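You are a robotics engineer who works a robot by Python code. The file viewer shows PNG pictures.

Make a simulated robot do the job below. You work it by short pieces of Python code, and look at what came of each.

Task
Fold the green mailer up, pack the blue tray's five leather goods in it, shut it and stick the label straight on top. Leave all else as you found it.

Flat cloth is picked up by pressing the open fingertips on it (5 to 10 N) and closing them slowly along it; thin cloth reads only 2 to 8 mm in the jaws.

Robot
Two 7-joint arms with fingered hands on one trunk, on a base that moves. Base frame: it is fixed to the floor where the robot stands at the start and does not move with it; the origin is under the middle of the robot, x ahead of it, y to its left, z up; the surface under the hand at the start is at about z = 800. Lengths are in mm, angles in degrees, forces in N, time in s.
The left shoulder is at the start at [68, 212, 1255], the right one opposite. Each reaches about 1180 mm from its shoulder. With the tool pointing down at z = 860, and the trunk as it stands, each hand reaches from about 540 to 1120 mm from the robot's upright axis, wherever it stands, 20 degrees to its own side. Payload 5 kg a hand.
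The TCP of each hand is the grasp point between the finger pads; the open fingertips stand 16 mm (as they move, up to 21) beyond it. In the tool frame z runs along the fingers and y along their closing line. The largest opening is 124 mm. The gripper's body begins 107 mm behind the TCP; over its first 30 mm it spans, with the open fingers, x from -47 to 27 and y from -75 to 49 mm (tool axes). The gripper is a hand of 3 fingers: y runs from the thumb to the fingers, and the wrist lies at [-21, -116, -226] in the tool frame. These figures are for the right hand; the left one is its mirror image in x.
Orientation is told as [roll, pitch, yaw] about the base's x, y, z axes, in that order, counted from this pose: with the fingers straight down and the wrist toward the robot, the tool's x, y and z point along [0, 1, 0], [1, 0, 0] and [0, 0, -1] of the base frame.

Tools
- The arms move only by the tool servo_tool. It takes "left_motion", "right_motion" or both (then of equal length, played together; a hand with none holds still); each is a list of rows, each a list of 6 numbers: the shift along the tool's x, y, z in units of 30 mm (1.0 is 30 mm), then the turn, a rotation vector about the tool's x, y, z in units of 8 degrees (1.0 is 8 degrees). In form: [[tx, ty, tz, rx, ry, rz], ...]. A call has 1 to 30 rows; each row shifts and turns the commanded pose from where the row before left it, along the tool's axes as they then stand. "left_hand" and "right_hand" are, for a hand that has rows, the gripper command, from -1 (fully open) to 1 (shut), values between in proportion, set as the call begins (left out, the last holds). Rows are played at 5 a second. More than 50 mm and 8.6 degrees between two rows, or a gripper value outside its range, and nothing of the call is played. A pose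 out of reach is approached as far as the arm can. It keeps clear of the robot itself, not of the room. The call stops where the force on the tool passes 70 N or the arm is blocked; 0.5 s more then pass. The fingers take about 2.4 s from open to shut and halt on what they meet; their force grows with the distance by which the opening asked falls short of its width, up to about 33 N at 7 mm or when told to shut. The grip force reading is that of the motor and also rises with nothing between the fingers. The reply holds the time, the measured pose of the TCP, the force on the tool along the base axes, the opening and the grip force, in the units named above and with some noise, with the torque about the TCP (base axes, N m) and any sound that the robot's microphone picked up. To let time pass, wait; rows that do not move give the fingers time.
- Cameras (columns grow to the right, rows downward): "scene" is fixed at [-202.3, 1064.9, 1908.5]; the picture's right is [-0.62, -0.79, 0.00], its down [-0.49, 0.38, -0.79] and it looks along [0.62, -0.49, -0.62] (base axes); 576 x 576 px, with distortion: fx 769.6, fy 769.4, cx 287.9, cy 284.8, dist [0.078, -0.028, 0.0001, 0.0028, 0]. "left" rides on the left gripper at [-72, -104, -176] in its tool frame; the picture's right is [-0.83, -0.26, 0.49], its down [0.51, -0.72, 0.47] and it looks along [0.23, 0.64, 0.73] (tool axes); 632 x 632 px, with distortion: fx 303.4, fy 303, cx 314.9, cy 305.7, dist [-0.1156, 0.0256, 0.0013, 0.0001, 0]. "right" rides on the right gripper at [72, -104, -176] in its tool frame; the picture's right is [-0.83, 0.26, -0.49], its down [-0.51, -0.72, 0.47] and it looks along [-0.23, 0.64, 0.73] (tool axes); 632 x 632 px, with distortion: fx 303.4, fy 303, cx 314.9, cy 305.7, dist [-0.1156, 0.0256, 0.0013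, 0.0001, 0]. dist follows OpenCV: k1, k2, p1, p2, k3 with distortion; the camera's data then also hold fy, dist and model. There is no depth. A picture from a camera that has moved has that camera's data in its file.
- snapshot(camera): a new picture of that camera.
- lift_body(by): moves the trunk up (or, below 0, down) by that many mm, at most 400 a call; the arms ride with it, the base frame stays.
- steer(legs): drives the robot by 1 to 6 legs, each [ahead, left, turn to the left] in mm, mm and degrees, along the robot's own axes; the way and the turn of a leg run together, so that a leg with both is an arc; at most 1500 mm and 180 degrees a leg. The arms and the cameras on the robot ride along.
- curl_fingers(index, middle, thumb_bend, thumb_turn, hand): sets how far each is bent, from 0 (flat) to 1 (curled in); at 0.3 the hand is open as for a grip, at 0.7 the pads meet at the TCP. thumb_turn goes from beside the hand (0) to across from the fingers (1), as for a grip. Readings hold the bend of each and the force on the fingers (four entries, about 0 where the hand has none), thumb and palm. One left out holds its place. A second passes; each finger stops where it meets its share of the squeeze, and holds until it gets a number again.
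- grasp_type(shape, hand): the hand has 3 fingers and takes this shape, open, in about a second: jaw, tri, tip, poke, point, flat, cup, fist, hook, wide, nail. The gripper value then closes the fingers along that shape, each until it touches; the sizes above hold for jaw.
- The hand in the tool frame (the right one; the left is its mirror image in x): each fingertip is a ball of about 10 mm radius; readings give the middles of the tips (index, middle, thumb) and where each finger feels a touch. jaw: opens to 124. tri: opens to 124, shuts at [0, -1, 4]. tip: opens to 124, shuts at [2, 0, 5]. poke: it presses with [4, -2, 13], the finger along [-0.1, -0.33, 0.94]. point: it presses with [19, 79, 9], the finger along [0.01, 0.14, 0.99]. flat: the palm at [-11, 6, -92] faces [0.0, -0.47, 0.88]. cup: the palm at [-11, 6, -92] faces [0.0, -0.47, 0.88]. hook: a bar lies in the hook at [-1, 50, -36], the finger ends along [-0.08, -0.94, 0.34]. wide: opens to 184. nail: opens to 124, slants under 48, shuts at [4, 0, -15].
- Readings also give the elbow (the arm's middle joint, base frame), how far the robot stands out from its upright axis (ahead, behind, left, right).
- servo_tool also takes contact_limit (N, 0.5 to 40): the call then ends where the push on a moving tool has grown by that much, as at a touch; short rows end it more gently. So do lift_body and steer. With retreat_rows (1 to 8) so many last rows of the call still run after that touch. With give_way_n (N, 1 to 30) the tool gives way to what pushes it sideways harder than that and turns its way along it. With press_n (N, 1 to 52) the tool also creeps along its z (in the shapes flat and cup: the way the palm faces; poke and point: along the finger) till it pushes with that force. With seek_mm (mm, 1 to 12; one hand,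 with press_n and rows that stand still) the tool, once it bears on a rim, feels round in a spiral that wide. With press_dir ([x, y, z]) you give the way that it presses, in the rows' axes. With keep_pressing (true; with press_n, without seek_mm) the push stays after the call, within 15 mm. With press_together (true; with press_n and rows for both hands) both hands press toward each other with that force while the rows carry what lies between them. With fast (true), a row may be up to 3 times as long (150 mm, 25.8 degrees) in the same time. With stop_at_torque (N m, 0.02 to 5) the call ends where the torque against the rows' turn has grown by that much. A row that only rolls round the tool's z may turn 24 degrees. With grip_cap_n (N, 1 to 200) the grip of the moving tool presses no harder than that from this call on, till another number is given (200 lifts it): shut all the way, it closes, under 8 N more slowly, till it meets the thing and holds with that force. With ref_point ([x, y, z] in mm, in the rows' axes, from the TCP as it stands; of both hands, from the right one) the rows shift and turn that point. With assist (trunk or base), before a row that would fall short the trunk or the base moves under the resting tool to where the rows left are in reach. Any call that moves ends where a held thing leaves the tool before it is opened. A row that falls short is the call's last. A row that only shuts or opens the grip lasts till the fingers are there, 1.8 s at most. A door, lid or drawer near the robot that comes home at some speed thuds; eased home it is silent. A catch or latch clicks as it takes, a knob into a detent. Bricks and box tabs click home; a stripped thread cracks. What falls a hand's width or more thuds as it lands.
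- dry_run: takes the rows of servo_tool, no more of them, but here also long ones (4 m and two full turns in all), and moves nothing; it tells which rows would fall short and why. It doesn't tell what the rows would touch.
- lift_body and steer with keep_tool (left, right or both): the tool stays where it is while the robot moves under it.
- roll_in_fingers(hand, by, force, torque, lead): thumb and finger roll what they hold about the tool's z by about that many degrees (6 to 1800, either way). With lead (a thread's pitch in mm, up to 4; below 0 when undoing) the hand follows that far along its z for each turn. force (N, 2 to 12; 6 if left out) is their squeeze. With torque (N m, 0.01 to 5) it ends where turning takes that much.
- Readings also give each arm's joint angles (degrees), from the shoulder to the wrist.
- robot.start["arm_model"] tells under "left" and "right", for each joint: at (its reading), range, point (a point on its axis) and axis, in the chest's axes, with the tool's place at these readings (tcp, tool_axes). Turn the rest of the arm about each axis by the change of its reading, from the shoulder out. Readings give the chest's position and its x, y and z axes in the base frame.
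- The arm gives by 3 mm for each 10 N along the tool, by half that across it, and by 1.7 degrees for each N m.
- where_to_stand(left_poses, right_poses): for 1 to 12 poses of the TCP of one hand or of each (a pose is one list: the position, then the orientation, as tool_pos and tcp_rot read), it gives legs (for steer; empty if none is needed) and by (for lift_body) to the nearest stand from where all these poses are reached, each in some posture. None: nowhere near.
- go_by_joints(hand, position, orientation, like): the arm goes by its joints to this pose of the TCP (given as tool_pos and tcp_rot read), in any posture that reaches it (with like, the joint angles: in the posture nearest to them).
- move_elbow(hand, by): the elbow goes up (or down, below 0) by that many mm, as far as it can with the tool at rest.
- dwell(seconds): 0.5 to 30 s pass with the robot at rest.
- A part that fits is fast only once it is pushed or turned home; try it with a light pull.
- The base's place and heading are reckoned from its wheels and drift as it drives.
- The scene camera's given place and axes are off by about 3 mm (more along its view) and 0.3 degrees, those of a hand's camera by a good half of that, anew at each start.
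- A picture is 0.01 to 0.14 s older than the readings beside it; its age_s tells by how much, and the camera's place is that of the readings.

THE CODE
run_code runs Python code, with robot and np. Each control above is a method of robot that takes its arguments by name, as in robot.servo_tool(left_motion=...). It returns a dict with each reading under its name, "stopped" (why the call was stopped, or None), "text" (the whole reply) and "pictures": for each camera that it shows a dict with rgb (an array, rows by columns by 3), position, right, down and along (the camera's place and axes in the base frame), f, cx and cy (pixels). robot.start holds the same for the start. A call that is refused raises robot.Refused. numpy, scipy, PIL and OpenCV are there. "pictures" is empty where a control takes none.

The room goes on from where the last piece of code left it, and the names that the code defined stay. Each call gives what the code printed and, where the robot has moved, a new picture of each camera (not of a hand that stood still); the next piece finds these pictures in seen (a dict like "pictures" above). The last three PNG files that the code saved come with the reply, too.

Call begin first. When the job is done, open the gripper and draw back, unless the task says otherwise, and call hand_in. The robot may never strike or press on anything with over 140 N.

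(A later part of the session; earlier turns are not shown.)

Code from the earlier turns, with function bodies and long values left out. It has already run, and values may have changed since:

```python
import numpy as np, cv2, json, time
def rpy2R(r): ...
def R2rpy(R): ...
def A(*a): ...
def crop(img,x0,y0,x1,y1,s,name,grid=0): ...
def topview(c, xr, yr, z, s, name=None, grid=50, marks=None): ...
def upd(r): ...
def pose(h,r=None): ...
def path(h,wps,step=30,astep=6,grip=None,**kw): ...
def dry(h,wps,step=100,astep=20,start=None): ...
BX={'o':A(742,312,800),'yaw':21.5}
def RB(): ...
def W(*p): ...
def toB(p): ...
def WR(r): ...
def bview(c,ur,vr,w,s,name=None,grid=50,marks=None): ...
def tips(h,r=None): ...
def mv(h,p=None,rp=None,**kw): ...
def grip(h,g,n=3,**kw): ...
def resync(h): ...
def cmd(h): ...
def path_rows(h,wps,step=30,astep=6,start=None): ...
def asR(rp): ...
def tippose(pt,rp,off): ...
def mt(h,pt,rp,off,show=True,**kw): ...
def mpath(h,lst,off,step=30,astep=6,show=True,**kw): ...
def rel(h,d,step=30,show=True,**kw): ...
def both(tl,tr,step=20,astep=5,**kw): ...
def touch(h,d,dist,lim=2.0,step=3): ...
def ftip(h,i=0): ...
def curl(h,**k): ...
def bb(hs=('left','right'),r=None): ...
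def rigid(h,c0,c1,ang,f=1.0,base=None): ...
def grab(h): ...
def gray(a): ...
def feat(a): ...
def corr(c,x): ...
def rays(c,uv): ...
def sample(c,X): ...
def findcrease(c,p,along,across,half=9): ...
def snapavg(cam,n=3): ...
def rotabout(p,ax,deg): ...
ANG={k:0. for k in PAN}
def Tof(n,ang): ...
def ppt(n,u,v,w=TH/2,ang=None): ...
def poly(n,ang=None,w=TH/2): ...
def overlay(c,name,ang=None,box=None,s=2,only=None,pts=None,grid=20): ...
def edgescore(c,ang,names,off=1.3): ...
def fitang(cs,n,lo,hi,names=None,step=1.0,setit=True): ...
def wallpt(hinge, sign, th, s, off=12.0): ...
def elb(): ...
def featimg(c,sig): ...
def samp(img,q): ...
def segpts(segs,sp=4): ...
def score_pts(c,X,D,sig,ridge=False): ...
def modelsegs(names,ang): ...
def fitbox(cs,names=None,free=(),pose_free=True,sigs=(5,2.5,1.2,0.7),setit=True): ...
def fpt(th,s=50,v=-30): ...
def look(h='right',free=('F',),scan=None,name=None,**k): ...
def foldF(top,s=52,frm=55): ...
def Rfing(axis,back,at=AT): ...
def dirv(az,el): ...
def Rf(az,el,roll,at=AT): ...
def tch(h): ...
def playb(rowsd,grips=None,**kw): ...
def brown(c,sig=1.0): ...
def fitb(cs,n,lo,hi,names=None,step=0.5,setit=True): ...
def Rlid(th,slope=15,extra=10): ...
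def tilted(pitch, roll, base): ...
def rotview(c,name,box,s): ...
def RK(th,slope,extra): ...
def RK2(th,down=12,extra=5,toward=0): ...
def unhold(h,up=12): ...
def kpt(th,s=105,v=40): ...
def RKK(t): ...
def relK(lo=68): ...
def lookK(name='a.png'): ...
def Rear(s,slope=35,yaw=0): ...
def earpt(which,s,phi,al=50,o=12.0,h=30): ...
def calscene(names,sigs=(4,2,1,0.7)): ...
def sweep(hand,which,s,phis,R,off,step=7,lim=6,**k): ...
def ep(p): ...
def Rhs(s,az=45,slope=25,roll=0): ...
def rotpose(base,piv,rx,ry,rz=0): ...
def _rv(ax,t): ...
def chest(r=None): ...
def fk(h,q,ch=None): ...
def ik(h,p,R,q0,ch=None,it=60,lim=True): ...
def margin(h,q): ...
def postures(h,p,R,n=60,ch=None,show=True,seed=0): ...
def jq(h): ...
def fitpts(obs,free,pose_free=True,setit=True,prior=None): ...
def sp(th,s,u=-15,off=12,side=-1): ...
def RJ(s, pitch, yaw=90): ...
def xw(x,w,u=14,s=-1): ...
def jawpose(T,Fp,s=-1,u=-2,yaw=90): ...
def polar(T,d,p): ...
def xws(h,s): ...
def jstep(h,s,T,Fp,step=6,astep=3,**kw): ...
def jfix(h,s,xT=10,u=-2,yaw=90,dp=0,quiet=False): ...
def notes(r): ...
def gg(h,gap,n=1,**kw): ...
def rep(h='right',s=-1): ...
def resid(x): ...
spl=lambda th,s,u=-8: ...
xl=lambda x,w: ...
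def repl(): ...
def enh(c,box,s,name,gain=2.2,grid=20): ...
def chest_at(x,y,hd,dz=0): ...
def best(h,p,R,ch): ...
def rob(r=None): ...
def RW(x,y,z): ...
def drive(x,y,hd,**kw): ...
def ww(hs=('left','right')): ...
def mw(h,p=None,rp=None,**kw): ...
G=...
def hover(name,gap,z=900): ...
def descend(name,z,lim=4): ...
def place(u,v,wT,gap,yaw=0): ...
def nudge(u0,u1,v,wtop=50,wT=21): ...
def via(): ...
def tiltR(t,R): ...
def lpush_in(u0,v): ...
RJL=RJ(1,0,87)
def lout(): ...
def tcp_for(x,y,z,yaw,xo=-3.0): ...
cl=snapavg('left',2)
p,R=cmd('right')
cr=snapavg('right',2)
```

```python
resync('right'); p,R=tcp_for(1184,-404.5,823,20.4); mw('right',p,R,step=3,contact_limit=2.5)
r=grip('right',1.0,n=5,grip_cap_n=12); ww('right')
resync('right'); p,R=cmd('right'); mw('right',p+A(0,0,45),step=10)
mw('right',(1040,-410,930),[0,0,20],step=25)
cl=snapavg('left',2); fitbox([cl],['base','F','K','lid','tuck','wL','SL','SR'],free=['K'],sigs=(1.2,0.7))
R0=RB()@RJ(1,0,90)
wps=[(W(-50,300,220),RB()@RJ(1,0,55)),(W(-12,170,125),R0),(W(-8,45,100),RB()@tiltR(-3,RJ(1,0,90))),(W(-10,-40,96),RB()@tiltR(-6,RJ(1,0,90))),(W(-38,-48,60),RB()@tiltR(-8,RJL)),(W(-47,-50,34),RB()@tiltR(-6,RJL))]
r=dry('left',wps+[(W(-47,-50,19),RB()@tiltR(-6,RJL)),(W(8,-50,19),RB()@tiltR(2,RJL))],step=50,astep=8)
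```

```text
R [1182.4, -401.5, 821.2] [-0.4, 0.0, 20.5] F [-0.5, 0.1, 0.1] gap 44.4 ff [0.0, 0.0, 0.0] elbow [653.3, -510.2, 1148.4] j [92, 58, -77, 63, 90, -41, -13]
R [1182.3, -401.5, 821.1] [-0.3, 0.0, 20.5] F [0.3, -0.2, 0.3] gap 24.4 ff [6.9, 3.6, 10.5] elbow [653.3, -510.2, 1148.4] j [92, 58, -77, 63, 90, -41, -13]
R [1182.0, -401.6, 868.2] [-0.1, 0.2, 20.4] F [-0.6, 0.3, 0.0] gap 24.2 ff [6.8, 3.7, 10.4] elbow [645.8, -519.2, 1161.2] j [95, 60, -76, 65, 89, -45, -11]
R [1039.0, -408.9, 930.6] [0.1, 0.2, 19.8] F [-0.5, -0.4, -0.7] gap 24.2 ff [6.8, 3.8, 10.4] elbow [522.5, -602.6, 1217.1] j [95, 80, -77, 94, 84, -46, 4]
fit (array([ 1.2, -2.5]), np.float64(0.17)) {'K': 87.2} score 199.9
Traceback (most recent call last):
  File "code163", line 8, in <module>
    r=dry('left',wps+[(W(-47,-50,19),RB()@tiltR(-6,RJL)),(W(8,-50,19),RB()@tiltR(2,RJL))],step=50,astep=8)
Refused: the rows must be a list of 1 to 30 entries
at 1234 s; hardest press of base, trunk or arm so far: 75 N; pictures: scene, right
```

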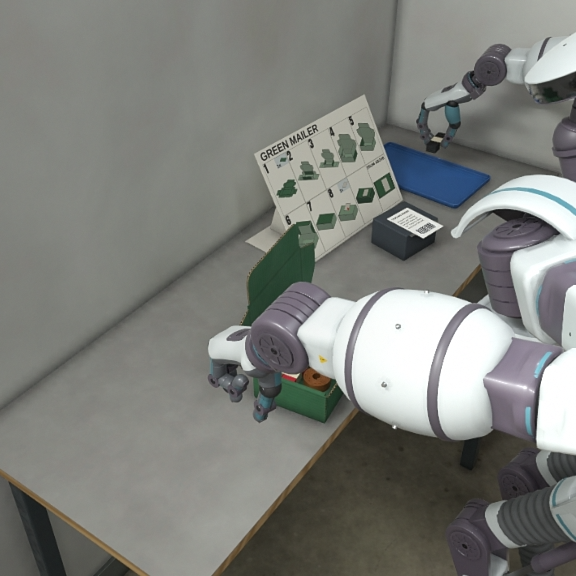

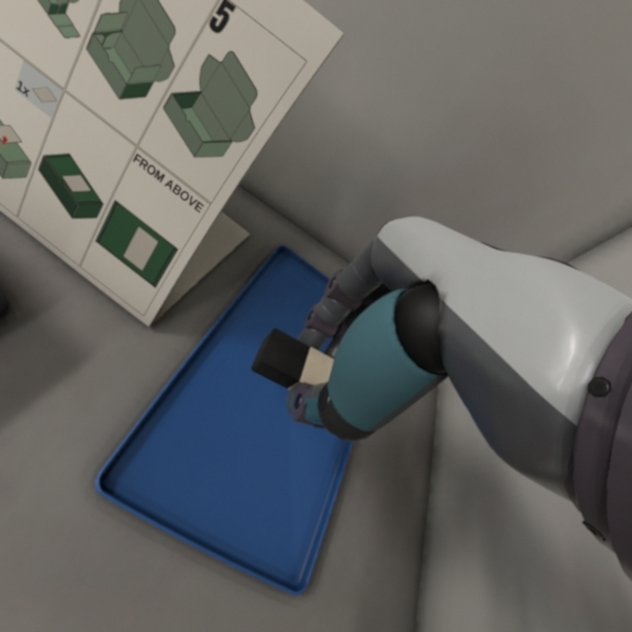

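```python
wps=[(W(-50,300,220),RB()@RJ(1,0,55)),(W(-12,170,125),R0),(W(-8,45,100),RB()@tiltR(-3,RJ(1,0,90))),(W(-10,-40,96),RB()@tiltR(-6,RJ(1,0,90))),(W(-38,-45,60),RB()@tiltR(-8,RJL)),(W(-46,-46,34),RB()@tiltR(-6,RJL))]
r=dry('left',wps+[(W(-46,-46,19),RB()@tiltR(-6,RJL)),(W(8,-46,19),RB()@tiltR(2,RJL))],step=80,astep=14)
for p,R in wps: print(ik('left',p,R,[84,88,-89,137,81,-35,-31],lim=False)[0].round())
```

```text
26 rows: every row is in reach
left fingertips at the last pose, as now bent (base frame): [[696.0, 264.0, 817.0], [694.0, 296.0, 879.0], [674.0, 310.0, 818.0]]
[ 94. 114. -76. 125. 131. -82. -96.]
[ 89. 104. -83. 133. 115. -47. -60.]
[ 94.  72. -83. 123. 117. -82. -91.]
[ 95.  61. -84. 120. 118. -80. -84.]
[ 87.  75. -86. 136.  83. -44. -12.]
[ 85.  75. -88. 136.  76. -41. -10.]
at 1234 s; hardest press of base, trunk or arm so far: 75 N; pictures: scene
```

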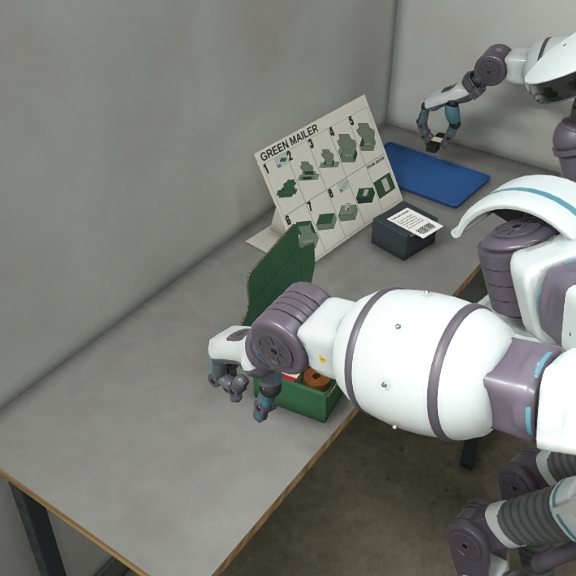

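```python
wps[2]=(W(-14,45,100),RB()@tiltR(-2,RJ(1,0,90))); wps[3]=(W(-24,-40,96),RB()@tiltR(-4,RJ(1,0,90)))
path('left',wps,step=22,quiet=True); bb('left'); ww('left')
resync('left')
mv('left',(-46,-46,16),tiltR(-6,RJL),step=2.5,contact_limit=2)
rel('left',(0,0,1),show=False); resync('left'); w0=toB(pose('left')[0])[2]
mv('left',(7,-46,w0),tiltR(2,RJL),step=4,contact_limit=3)
mv('left',(-14,-44,34),tiltR(0,RJL),step=8)
path('left',[wps[3],wps[2],wps[1],wps[0],(W(-70,380,300),WR((0,0,-15)))],step=25,quiet=True); ww('left')
cl=snapavg('left',2); fitbox([cl],['base','F','K','lid','tuck','wL','SL','SR'],free=[],sigs=(1.2,0.7)); bview(cl,(-90,90),(-130,130),12,3.2,'t.png',grid=25)
```

```text
(resync left 3.2 64.9 )
  (resync left 186.1 6.1 )
L [-47.7 -46.8  37.8] [ -6.3  -0.2 -87.3] F [-0.2 -0.2 -0.4] tips [[-72.1, -56.2, 35.1], [-31.9, -55.4, 93.7], [-25.8, -34.7, 31.3]] gap 28.8 ff [0.0, 0.0, 0.0, 0.0, 0.0, 0.1]
L [636.5, 261.9, 837.8] [-6.3, -0.2, -61.9] F [-0.1, -0.3, -0.4] gap 28.8 ff [0.0, 0.0, 0.0] elbow [365.2, 722.7, 1183.8] j [92, 74, -96, 136, 77, -39, -10]
L [-46.1 -44.2  31.9] [ -6.    2.4 -67.8] F [0.6 0.5 0.3] tips [[-63.7, -62.1, 29.1], [-27.7, -49.5, 87.4], [-29.6, -25.3, 26.0]] gap 29.4 ff [0.3, 0.0, 0.0, 0.0, 0.1, 0.0]
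  STOPPED: stopped in row 5 (left hand): the force on the tool changed by as much as was asked; the commanded pose now lies on the row's line, as far along as th
L [-34.9 -29.   32. ] [ -2.5   4.5 -52. ] F [-0.3  1.   2.5] tips [[-48.2, -49.0, 27.2], [-17.2, -32.9, 87.8], [-24.2, -6.5, 28.0]] gap 30.0 ff [2.5, 0.1, 0.0, 0.0, 0.1, 0.1]
  STOPPED: stopped in row 8 (left hand): the force on the tool changed by as much as was asked; the commanded pose now lies on the row's line, as far along as th
  !! off under load left 26.9 29.7 7.5
L [-35.5 -28.   33.5] [ -2.6   4.7 -51.7] F [-0.7  1.   7.4] tips [[-47.8, -48.7, 28.7], [-17.6, -31.8, 89.3], [-24.9, -5.3, 29.5]] gap 27.0 ff [6.1, 0.0, 0.1, 0.0, 0.0, 0.1]
  NOTE: left hand out of reach, approached as far as the arm can: row 1 (row 1: joint 4 at its end (1 is at the shoulder); short by 4.0 mm and 6.0 degrees)
  (resync left 175.1 60.0 )
  (resync left 156.3 25.5 )
L [467.8, 426.7, 1004.3] [-6.4, 0.0, -74.8] F [0.6, 0.5, 0.2] gap 30.1 ff [0.1, 0.0, 0.0] elbow [68.4, 681.9, 1300.9] j [100, 114, -83, 144, 124, -65, -62]
  NOTE: left hand out of reach, approached as far as the arm can: row 7 (row 7: joint 4 at its end (1 is at the shoulder); short by 8.0 mm and 3.0 degrees)
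fit (array([  2.3, -22.5]), np.float64(9.42)) {} score 44.4
at 1257 s; hardest press of base, trunk or arm so far: 75 N; pictures: scene, left, t.png
```

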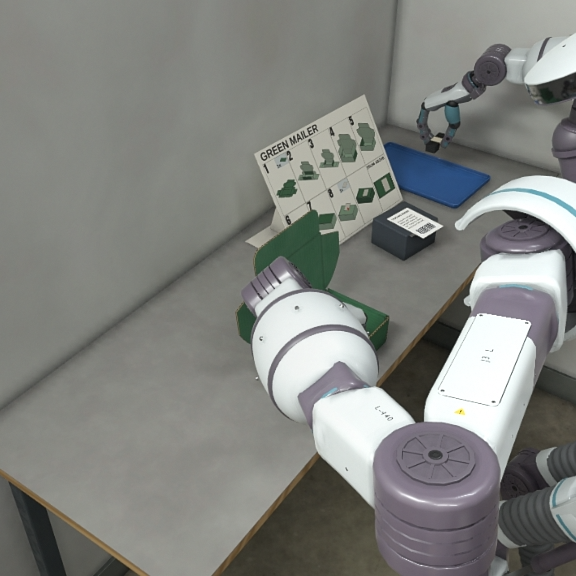

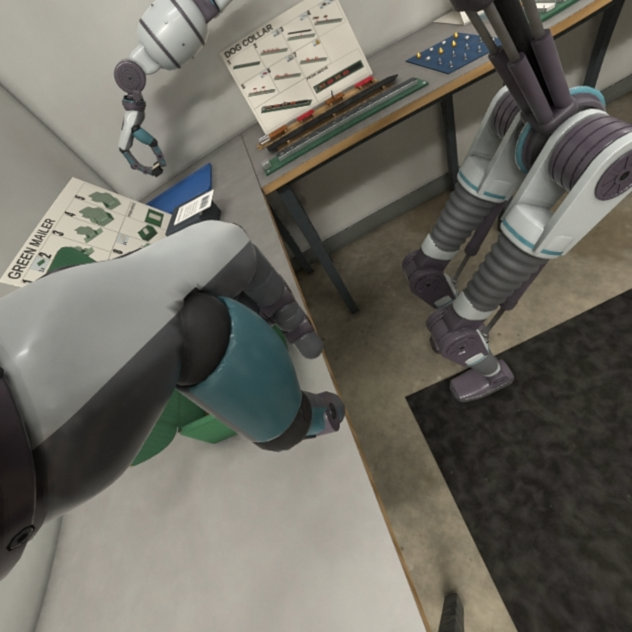

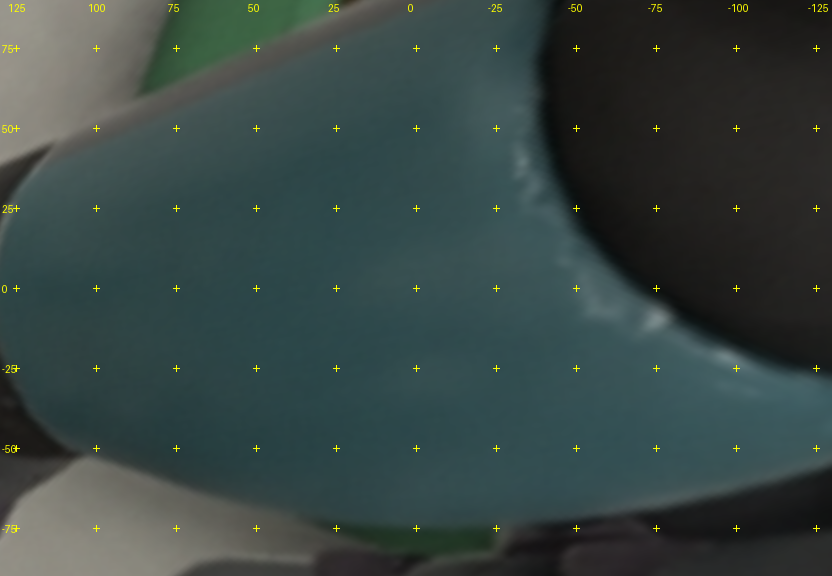

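```python
R0=np.array([[0,1,0],[1,0,0],[0,0,-1]],float).T
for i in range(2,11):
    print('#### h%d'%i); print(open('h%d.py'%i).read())
```

```text
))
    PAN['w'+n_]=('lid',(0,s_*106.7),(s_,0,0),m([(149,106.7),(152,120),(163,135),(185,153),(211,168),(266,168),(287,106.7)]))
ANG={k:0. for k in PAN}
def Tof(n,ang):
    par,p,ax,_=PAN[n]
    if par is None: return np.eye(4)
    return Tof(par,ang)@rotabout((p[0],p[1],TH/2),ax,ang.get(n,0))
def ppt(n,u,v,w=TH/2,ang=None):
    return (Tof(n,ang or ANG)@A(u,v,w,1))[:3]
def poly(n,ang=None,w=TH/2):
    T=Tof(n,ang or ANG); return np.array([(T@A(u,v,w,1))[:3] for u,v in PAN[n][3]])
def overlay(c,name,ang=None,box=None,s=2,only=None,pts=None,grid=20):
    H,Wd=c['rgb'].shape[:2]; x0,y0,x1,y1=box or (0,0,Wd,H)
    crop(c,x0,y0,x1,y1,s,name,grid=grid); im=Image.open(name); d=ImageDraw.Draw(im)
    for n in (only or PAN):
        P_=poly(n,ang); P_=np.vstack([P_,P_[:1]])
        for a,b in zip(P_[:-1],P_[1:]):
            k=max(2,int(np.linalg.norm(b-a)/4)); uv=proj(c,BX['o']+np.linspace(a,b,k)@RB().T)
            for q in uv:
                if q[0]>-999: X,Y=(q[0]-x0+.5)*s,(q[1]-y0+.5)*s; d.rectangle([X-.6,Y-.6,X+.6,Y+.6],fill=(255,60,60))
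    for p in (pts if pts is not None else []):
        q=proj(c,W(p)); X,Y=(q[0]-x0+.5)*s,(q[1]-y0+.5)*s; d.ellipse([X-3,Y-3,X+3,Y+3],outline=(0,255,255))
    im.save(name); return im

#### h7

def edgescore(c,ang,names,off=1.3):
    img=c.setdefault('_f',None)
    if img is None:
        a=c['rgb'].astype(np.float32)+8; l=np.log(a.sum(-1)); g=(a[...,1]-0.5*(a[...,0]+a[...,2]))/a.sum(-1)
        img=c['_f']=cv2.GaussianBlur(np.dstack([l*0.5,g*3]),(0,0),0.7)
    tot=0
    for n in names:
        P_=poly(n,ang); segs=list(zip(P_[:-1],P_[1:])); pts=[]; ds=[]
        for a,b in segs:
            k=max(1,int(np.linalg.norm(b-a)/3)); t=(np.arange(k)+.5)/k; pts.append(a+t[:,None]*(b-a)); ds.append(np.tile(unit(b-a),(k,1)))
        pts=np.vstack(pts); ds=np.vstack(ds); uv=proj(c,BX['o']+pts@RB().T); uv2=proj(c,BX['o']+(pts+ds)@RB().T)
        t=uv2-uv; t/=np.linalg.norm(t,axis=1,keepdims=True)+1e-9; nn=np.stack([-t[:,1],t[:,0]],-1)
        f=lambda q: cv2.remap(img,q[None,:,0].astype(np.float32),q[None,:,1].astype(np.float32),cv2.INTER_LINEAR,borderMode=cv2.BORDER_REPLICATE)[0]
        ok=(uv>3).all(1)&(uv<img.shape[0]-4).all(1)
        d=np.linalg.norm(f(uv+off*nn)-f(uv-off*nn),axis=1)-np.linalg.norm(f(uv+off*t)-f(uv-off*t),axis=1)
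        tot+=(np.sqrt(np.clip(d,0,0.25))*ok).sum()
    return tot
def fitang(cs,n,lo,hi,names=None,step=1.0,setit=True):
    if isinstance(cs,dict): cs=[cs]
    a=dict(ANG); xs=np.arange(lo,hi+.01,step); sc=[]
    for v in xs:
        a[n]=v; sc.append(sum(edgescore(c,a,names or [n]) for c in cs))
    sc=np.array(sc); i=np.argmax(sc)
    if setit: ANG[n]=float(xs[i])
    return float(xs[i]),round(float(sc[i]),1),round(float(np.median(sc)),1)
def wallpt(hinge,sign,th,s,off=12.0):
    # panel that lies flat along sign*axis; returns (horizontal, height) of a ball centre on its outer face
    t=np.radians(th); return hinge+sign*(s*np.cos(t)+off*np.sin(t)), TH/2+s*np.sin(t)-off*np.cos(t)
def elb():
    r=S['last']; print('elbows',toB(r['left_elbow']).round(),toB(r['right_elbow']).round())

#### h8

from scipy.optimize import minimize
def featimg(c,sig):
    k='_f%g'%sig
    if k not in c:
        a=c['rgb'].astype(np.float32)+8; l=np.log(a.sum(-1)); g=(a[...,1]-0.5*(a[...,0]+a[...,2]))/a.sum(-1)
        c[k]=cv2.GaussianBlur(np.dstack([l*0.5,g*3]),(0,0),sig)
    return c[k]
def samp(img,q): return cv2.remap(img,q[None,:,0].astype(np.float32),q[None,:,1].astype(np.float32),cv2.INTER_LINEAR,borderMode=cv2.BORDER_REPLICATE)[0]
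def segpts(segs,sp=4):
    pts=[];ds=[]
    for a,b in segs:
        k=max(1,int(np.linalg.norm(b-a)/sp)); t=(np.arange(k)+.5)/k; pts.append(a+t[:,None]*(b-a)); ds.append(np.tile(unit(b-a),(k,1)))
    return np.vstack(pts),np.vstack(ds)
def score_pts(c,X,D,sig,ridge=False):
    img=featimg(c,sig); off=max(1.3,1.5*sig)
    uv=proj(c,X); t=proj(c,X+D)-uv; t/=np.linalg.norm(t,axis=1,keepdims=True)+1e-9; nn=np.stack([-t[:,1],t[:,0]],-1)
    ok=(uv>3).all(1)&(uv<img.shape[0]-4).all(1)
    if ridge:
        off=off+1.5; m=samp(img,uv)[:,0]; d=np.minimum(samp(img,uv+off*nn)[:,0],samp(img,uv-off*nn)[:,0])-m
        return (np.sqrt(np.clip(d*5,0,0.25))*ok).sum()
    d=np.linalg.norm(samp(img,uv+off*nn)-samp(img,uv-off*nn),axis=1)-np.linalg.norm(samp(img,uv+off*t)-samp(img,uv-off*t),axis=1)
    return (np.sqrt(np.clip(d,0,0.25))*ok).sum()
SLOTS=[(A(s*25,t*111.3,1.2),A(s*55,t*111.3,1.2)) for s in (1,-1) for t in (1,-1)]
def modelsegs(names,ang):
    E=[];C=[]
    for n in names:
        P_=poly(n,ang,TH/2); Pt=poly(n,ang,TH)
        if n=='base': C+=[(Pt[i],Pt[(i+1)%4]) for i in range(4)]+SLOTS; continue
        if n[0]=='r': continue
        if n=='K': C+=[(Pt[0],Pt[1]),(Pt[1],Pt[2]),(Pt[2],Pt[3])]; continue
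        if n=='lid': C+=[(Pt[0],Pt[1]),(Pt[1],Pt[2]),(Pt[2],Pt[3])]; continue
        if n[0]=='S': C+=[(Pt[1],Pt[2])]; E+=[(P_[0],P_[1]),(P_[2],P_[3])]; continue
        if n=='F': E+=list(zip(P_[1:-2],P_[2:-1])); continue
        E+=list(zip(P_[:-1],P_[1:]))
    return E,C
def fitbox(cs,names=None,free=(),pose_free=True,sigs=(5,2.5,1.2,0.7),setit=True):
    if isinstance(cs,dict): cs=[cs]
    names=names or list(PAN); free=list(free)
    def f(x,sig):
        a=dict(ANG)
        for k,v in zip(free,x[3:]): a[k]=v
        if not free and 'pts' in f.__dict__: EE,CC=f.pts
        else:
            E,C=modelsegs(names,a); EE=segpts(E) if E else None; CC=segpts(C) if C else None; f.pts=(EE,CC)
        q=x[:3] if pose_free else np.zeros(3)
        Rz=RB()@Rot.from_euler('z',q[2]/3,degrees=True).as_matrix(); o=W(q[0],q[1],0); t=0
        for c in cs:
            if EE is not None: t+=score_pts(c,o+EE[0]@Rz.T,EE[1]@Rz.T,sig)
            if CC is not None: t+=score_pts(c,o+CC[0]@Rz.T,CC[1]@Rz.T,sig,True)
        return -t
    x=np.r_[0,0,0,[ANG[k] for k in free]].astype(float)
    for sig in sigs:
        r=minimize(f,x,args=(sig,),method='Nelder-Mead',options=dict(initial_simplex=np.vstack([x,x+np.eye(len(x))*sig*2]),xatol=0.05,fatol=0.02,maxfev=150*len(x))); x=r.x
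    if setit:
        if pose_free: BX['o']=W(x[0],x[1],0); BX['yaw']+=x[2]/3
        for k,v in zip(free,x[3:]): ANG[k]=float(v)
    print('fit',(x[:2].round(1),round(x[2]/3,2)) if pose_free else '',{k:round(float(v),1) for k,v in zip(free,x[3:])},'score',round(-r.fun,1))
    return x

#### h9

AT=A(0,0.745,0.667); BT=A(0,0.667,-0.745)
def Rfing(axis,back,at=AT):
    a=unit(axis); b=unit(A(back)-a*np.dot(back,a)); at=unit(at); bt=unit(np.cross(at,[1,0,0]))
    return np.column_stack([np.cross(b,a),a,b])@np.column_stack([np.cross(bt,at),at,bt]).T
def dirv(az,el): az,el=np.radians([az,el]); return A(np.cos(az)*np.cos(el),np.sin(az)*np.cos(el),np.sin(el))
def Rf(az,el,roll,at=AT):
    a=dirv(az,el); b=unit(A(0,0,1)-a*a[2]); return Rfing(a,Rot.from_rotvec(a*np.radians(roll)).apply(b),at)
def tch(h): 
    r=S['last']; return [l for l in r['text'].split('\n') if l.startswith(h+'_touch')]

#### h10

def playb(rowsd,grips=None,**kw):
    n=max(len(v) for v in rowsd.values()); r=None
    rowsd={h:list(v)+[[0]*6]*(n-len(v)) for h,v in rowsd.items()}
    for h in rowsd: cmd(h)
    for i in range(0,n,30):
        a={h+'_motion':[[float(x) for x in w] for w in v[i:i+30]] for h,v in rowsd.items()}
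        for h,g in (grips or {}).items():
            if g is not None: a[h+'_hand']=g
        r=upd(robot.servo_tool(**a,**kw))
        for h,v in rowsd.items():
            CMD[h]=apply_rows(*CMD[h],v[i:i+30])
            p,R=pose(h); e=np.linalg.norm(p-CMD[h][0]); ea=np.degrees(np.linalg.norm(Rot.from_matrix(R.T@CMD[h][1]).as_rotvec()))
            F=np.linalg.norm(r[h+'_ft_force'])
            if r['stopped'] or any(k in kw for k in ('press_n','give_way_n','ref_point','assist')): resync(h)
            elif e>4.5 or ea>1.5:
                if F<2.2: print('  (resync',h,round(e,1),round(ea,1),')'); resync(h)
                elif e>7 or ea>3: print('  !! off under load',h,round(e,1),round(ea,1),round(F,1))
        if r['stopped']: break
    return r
at 1257 s; hardest press of base, trunk or arm so far: 75 N; pictures: none, as the robot has not moved
```

```python
print(rpy2R([0,0,0]))
r=upd(robot.dwell(seconds=0.5))
resync('left'); resync('right'); ww()
print(tips('left').round(1))
cs_=snapavg('scene',2); crop(cs_,0,0,576,576,1.7,'a.png',grid=40)
print(BX, ANG)
```

```text
[[ 0.  1.  0.]
 [ 1.  0.  0.]
 [ 0.  0. -1.]]
L [467.5, 426.6, 1004.3] [-6.4, 0.0, -74.8] F [1.3, 0.2, -1.0] gap 30.1 ff [0.0, 0.0, 0.0] elbow [68.4, 681.9, 1300.9] j [100, 114, -83, 144, 124, -65, -62]
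R [1039.0, -408.9, 930.8] [0.2, 0.2, 19.9] F [0.5, 0.8, 0.2] gap 22.5 ff [6.9, 3.8, 10.7] elbow [521.2, -606.4, 1215.9] j [96, 79, -77, 94, 84, -46, 4]
[[ 472.6  402.2  999.1]
 [ 484.6  435.5 1059.8]
 [ 460.1  451.5 1000.2]]
{'o': array([671.25440359, 305.29067789, 800.        ]), 'yaw': np.float64(34.791047505226885)} {'base': 0.0, 'F': 87.49068333039618, 'K': 87.21101006374855, 'lid': -0.9198771858365378, 'tuck': 0.0, 'eFL': 90, 'eKL': 90, 'SL': 90, 'rL': 90, 'IL': 90, 'wL': 6.408793010858645, 'eFR': 90, 'eKR': 90, 'SR': 90, 'rR': 90, 'IR': 90, 'wR': 8.390078599126914}
at 1258 s; hardest press of base, trunk or arm so far: 75 N; pictures: scene, a.png
```

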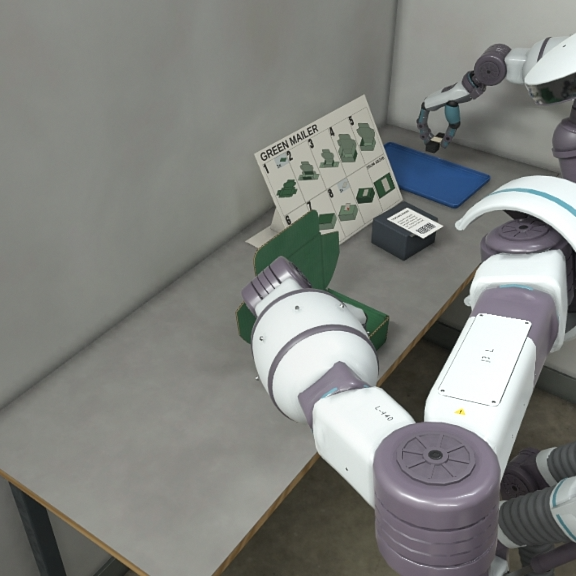

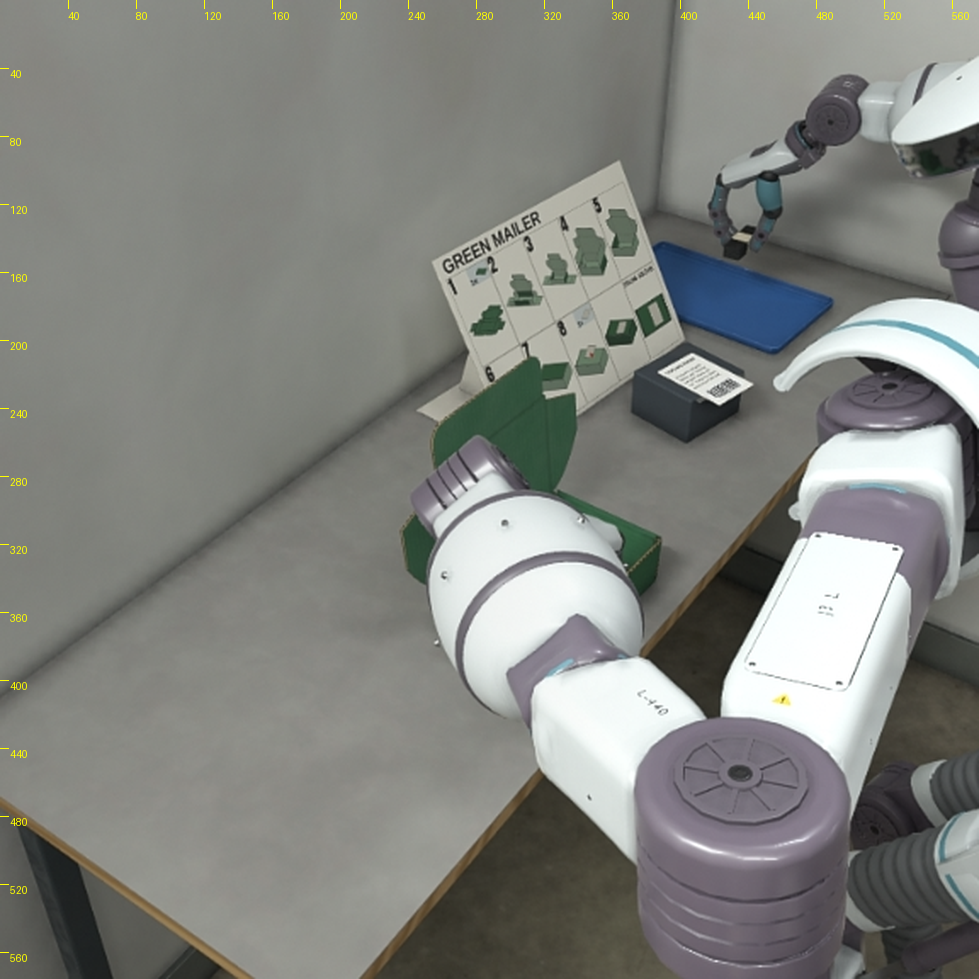

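```python
r=path('left',[(A(455,520,1060),rpy2R([0,0,-55])),(A(436,644,1102),rpy2R([0,0,9]))],step=25,astep=6,quiet=True); ww('left')
cl=snapavg('left',3); cs_=snapavg('scene',3)
crop(cs_,180,170,440,400,3.5,'a.png',grid=20); crop(cl,0,0,632,632,1.5,'b.png',grid=40)
```

```text
L [434.5, 644.8, 1101.0] [-0.3, -0.3, 8.8] F [0.5, -0.1, -0.1] gap 30.1 ff [0.0, 0.0, 0.1] elbow [-95.4, 509.0, 1409.5] j [93, 145, -74, 138, 110, -41, -8]
at 1261 s; hardest press of base, trunk or arm so far: 75 N; pictures: scene, left, a.png, b.png
```

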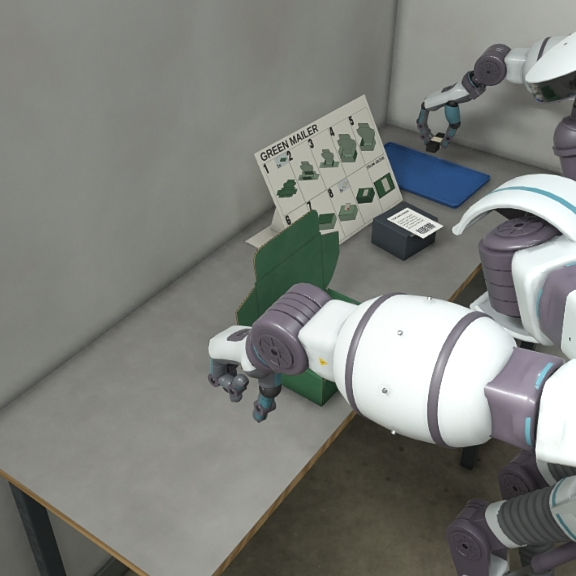

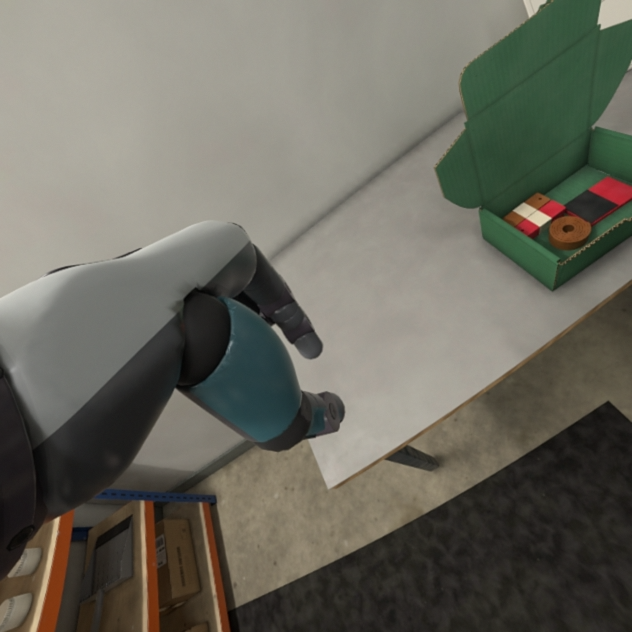

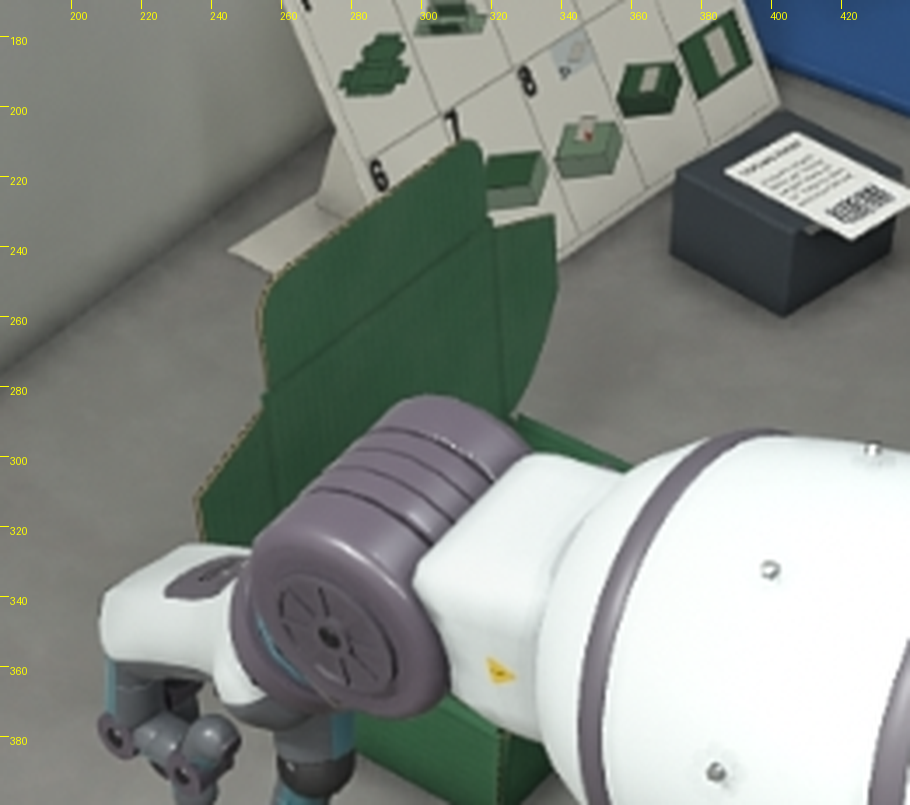

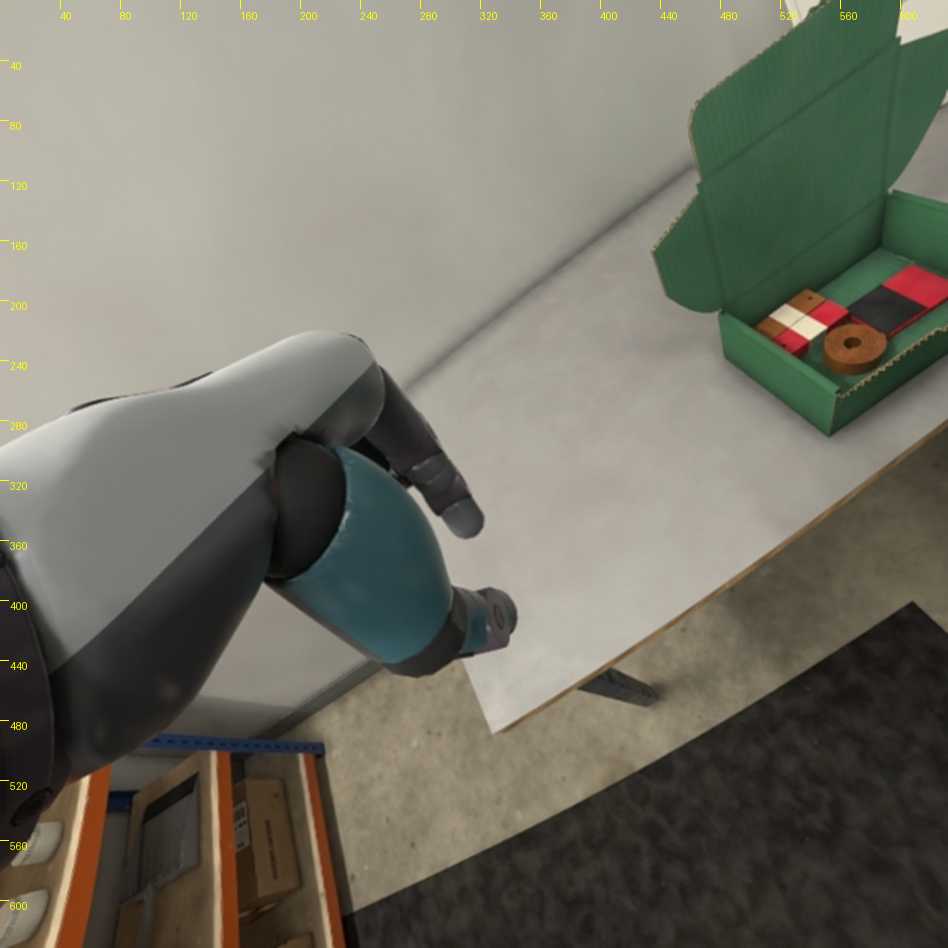

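```python
BX['o']=A(660,322,800); BX['yaw']=25.4
mw('left',A(470,610,1102),[0,0,-12],step=25)
cl=snapavg('left',3); cs_=snapavg('scene',3)
names=['F','K','lid','tuck','wL','wR','SL','SR']
overlay(cl,'a.png',box=(332,0,632,300),s=3.2,only=names); overlay(cs_,'b.png',box=(200,190,420,420),s=4,only=names)
```

```text
L [470.2, 611.3, 1100.4] [-0.2, -0.3, -11.8] F [0.1, -0.9, -0.4] gap 30.1 ff [0.1, 0.0, 0.0] elbow [-71.4, 561.4, 1366.9] j [98, 137, -73, 136, 118, -49, -26]
at 1263 s; hardest press of base, trunk or arm so far: 75 N; pictures: scene, left, a.png, b.png
```

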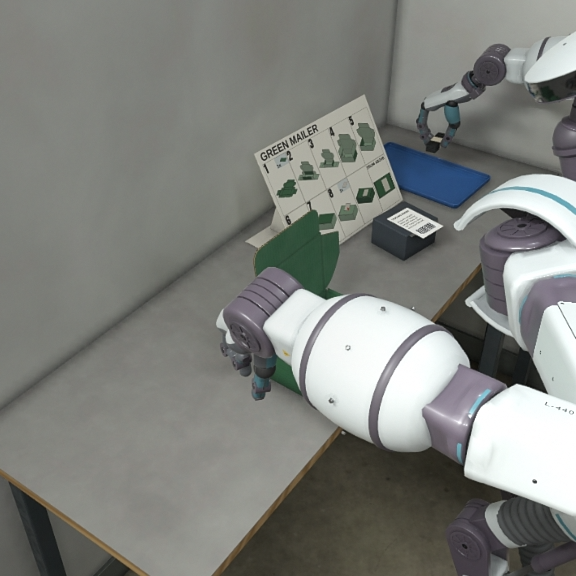

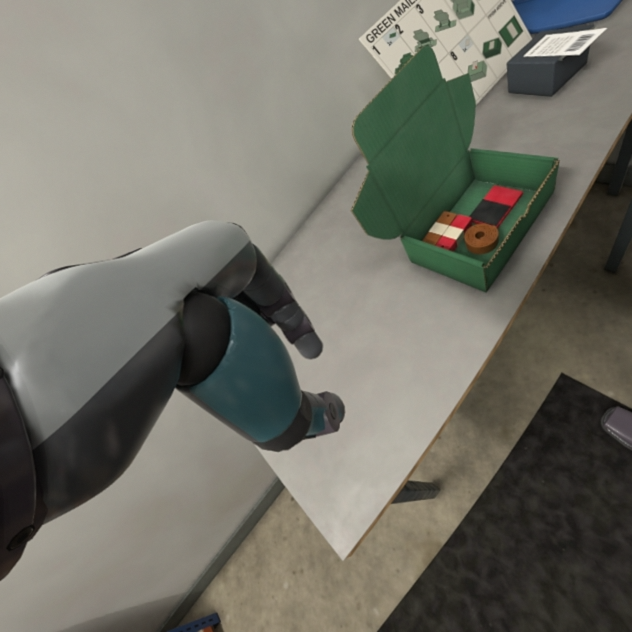

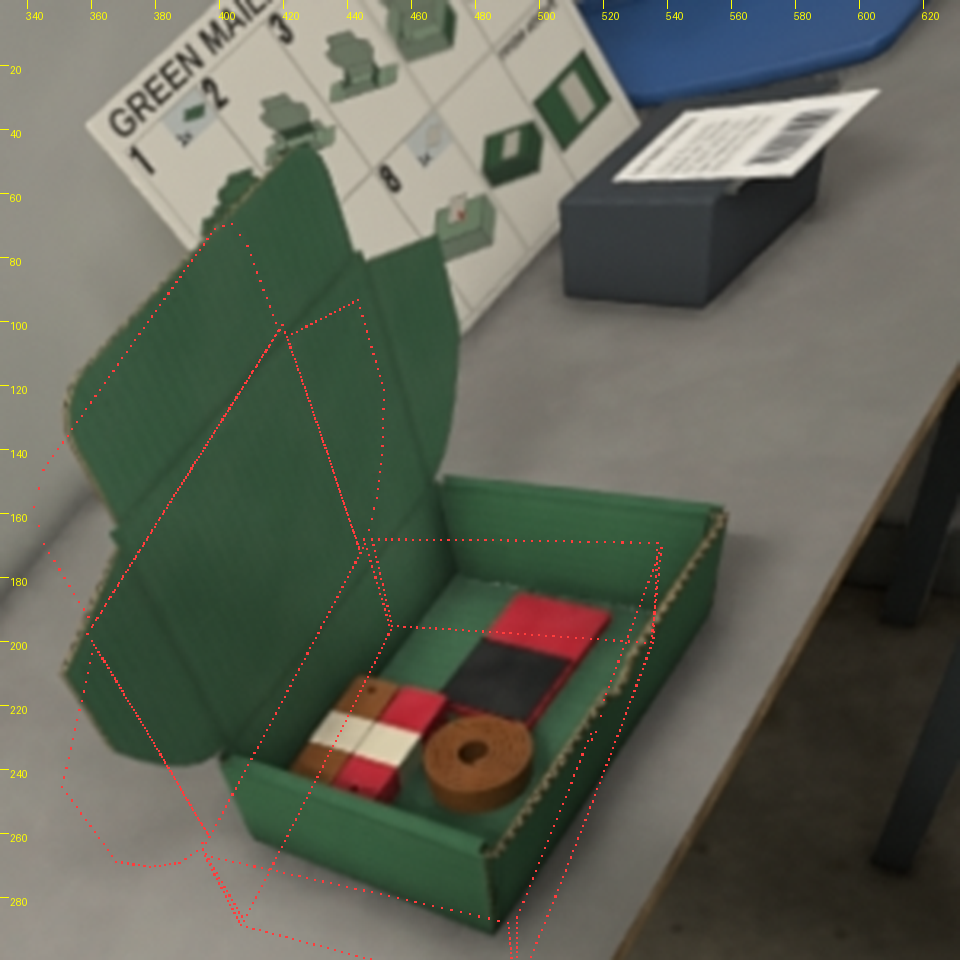

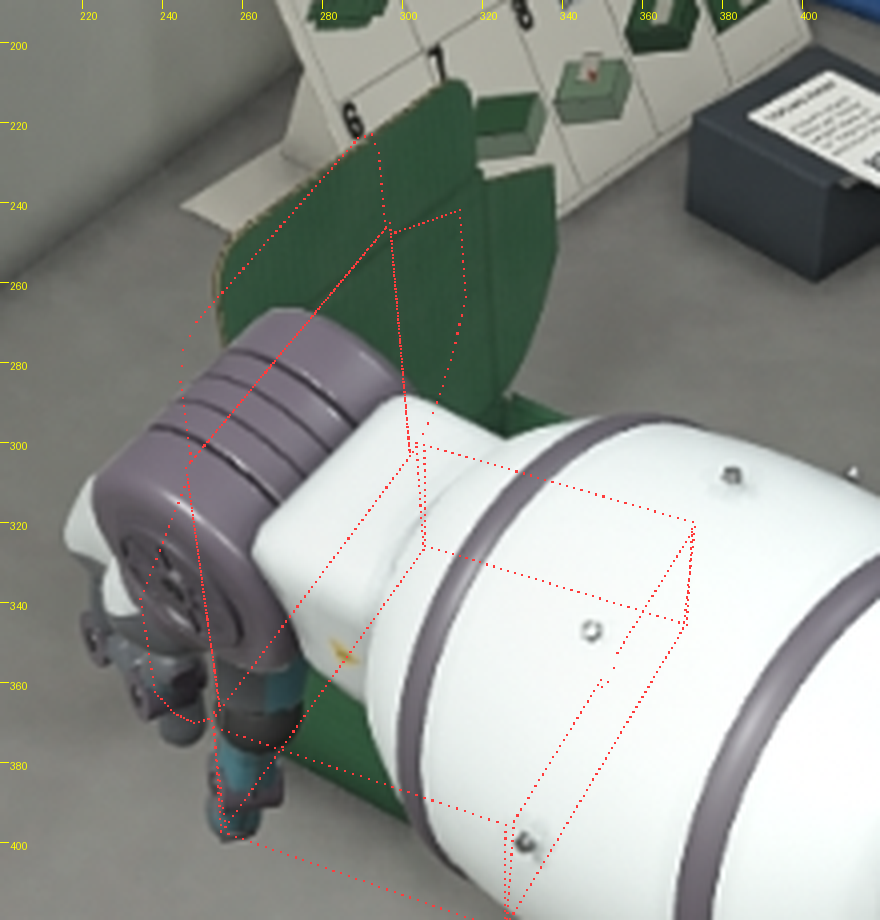

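```python
P=lambda X,Y:(332+X/3.2-.5,Y/3.2-.5)
Q=lambda X,Y:(200+X/4-.5,190+Y/4-.5)
obs=[(cl,'SL',-76,118.3,P(495,934)),(cl,'SL',-76,189,P(490,855)),(cl,'SL',76,189,P(222,762)),(cl,'SR',76,-189,P(444,477)),(cl,'SR',-76,-189,P(724,508)),
(cl,'lid',293.6,-106.7,P(360,252)),(cl,'lid',293.6,106.7,P(112,532)),(cl,'wR',266,-168,P(438,236)),(cl,'wL',266,168,P(62,672)),(cs_,'wR',266,-168,Q(555,165)),(cs_,'lid',293.6,-106.7,Q(482,170)),(cs_,'SR',76,-189,Q(513,394))]
fitpts(obs,['lid','wL','wR'])
fitbox([cl],names,free=['lid','wL','wR','tuck'],sigs=(1.2,0.7))
print(BX)
overlay(cl,'a.png',box=(332,0,632,300),s=3.2,only=names); overlay(cs_,'b.png',box=(200,190,420,420),s=4,only=names)
bview(cl,(-100,100),(-140,140),12,3.5,'c.png',grid=20)
```

```text
shift [ -2.9 -43.8 -10.6] {'lid': -2.9, 'wL': -0.6, 'wR': 2.6} res [ 0.4  0.1 -1.2  0.   0.5  0.3  0.9 -0.2 -0.3 -0.4  0.5 -0.4  1.   0.3
  0.9 -1.5  0.1 -0.3 -1.7  0.2 -2.2  0.7 -0.3  1.2]
fit (array([2.3, 1. ]), np.float64(0.28)) {'lid': -2.6, 'wL': 2.5, 'wR': 3.3, 'tuck': 2.8} score 194.6
{'o': array([678.13318411, 282.78737652, 800.        ]), 'yaw': np.float64(15.050924568487275)}
at 1263 s; hardest press of base, trunk or arm so far: 75 N; pictures: a.png, b.png, c.png
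```

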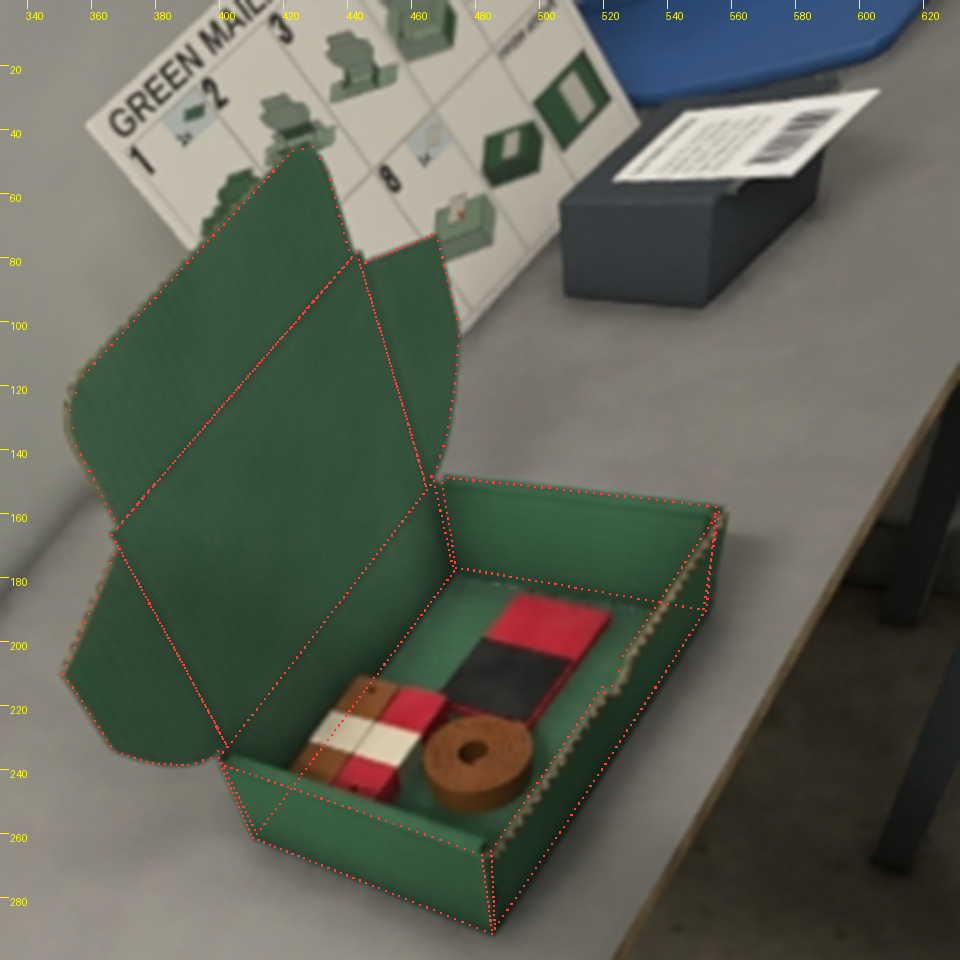

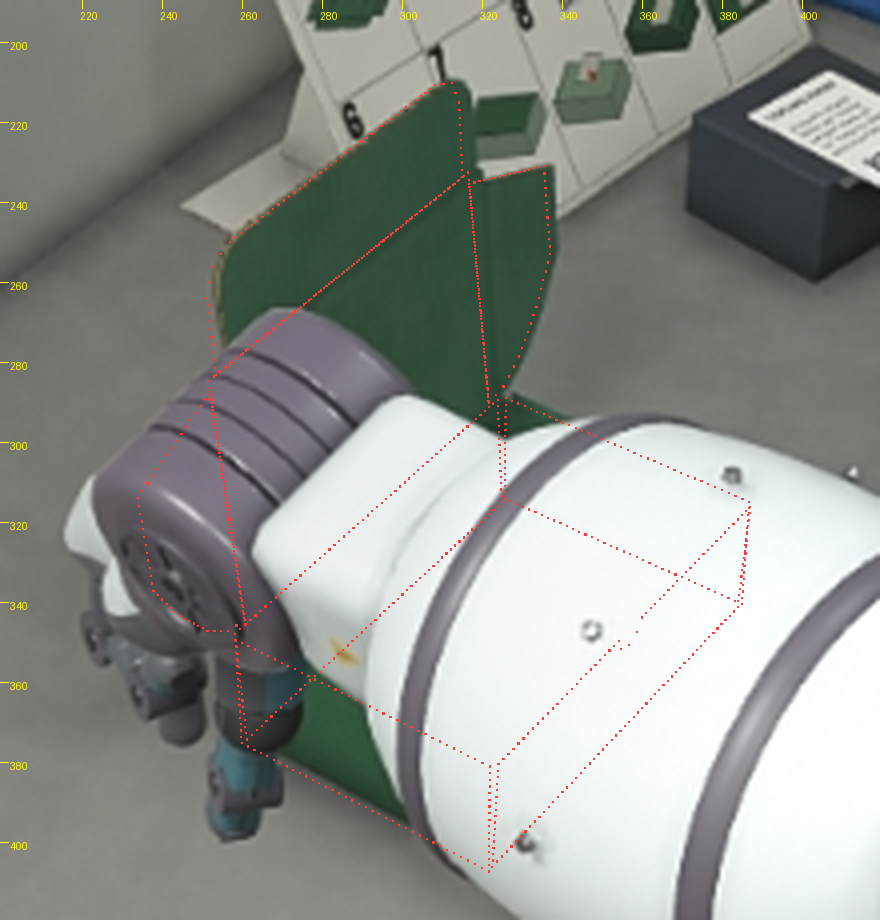

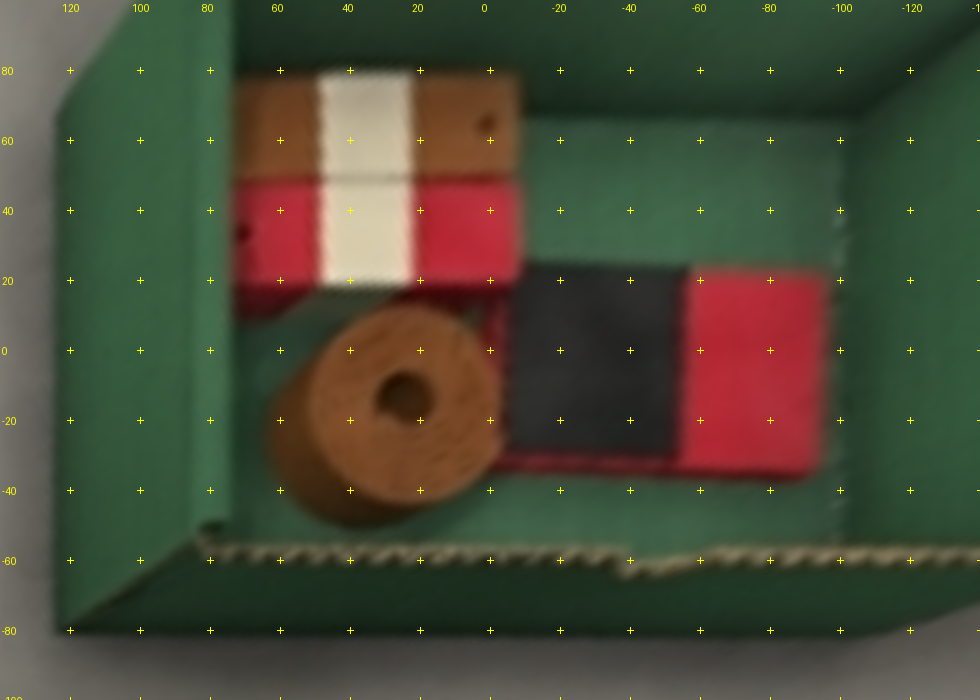

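```python
import inspect
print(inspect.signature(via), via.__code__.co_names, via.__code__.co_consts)
try:
    for p_,R_ in via(): print(np.round(p_,1), R2rpy(R_).round(1), toB(p_).round())
except Exception as e: print(e)
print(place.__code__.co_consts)
```

```text
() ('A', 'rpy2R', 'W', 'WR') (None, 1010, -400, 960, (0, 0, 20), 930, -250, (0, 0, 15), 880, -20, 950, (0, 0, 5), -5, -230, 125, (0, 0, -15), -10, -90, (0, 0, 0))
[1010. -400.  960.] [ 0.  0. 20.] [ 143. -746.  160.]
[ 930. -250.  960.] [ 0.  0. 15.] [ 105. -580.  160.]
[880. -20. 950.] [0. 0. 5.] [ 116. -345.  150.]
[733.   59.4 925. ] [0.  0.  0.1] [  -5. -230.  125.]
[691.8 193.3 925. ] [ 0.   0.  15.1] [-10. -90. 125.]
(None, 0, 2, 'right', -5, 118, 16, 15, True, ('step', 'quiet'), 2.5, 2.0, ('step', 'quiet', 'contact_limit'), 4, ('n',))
at 1263 s; hardest press of base, trunk or arm so far: 75 N; pictures: none, as the robot has not moved
```

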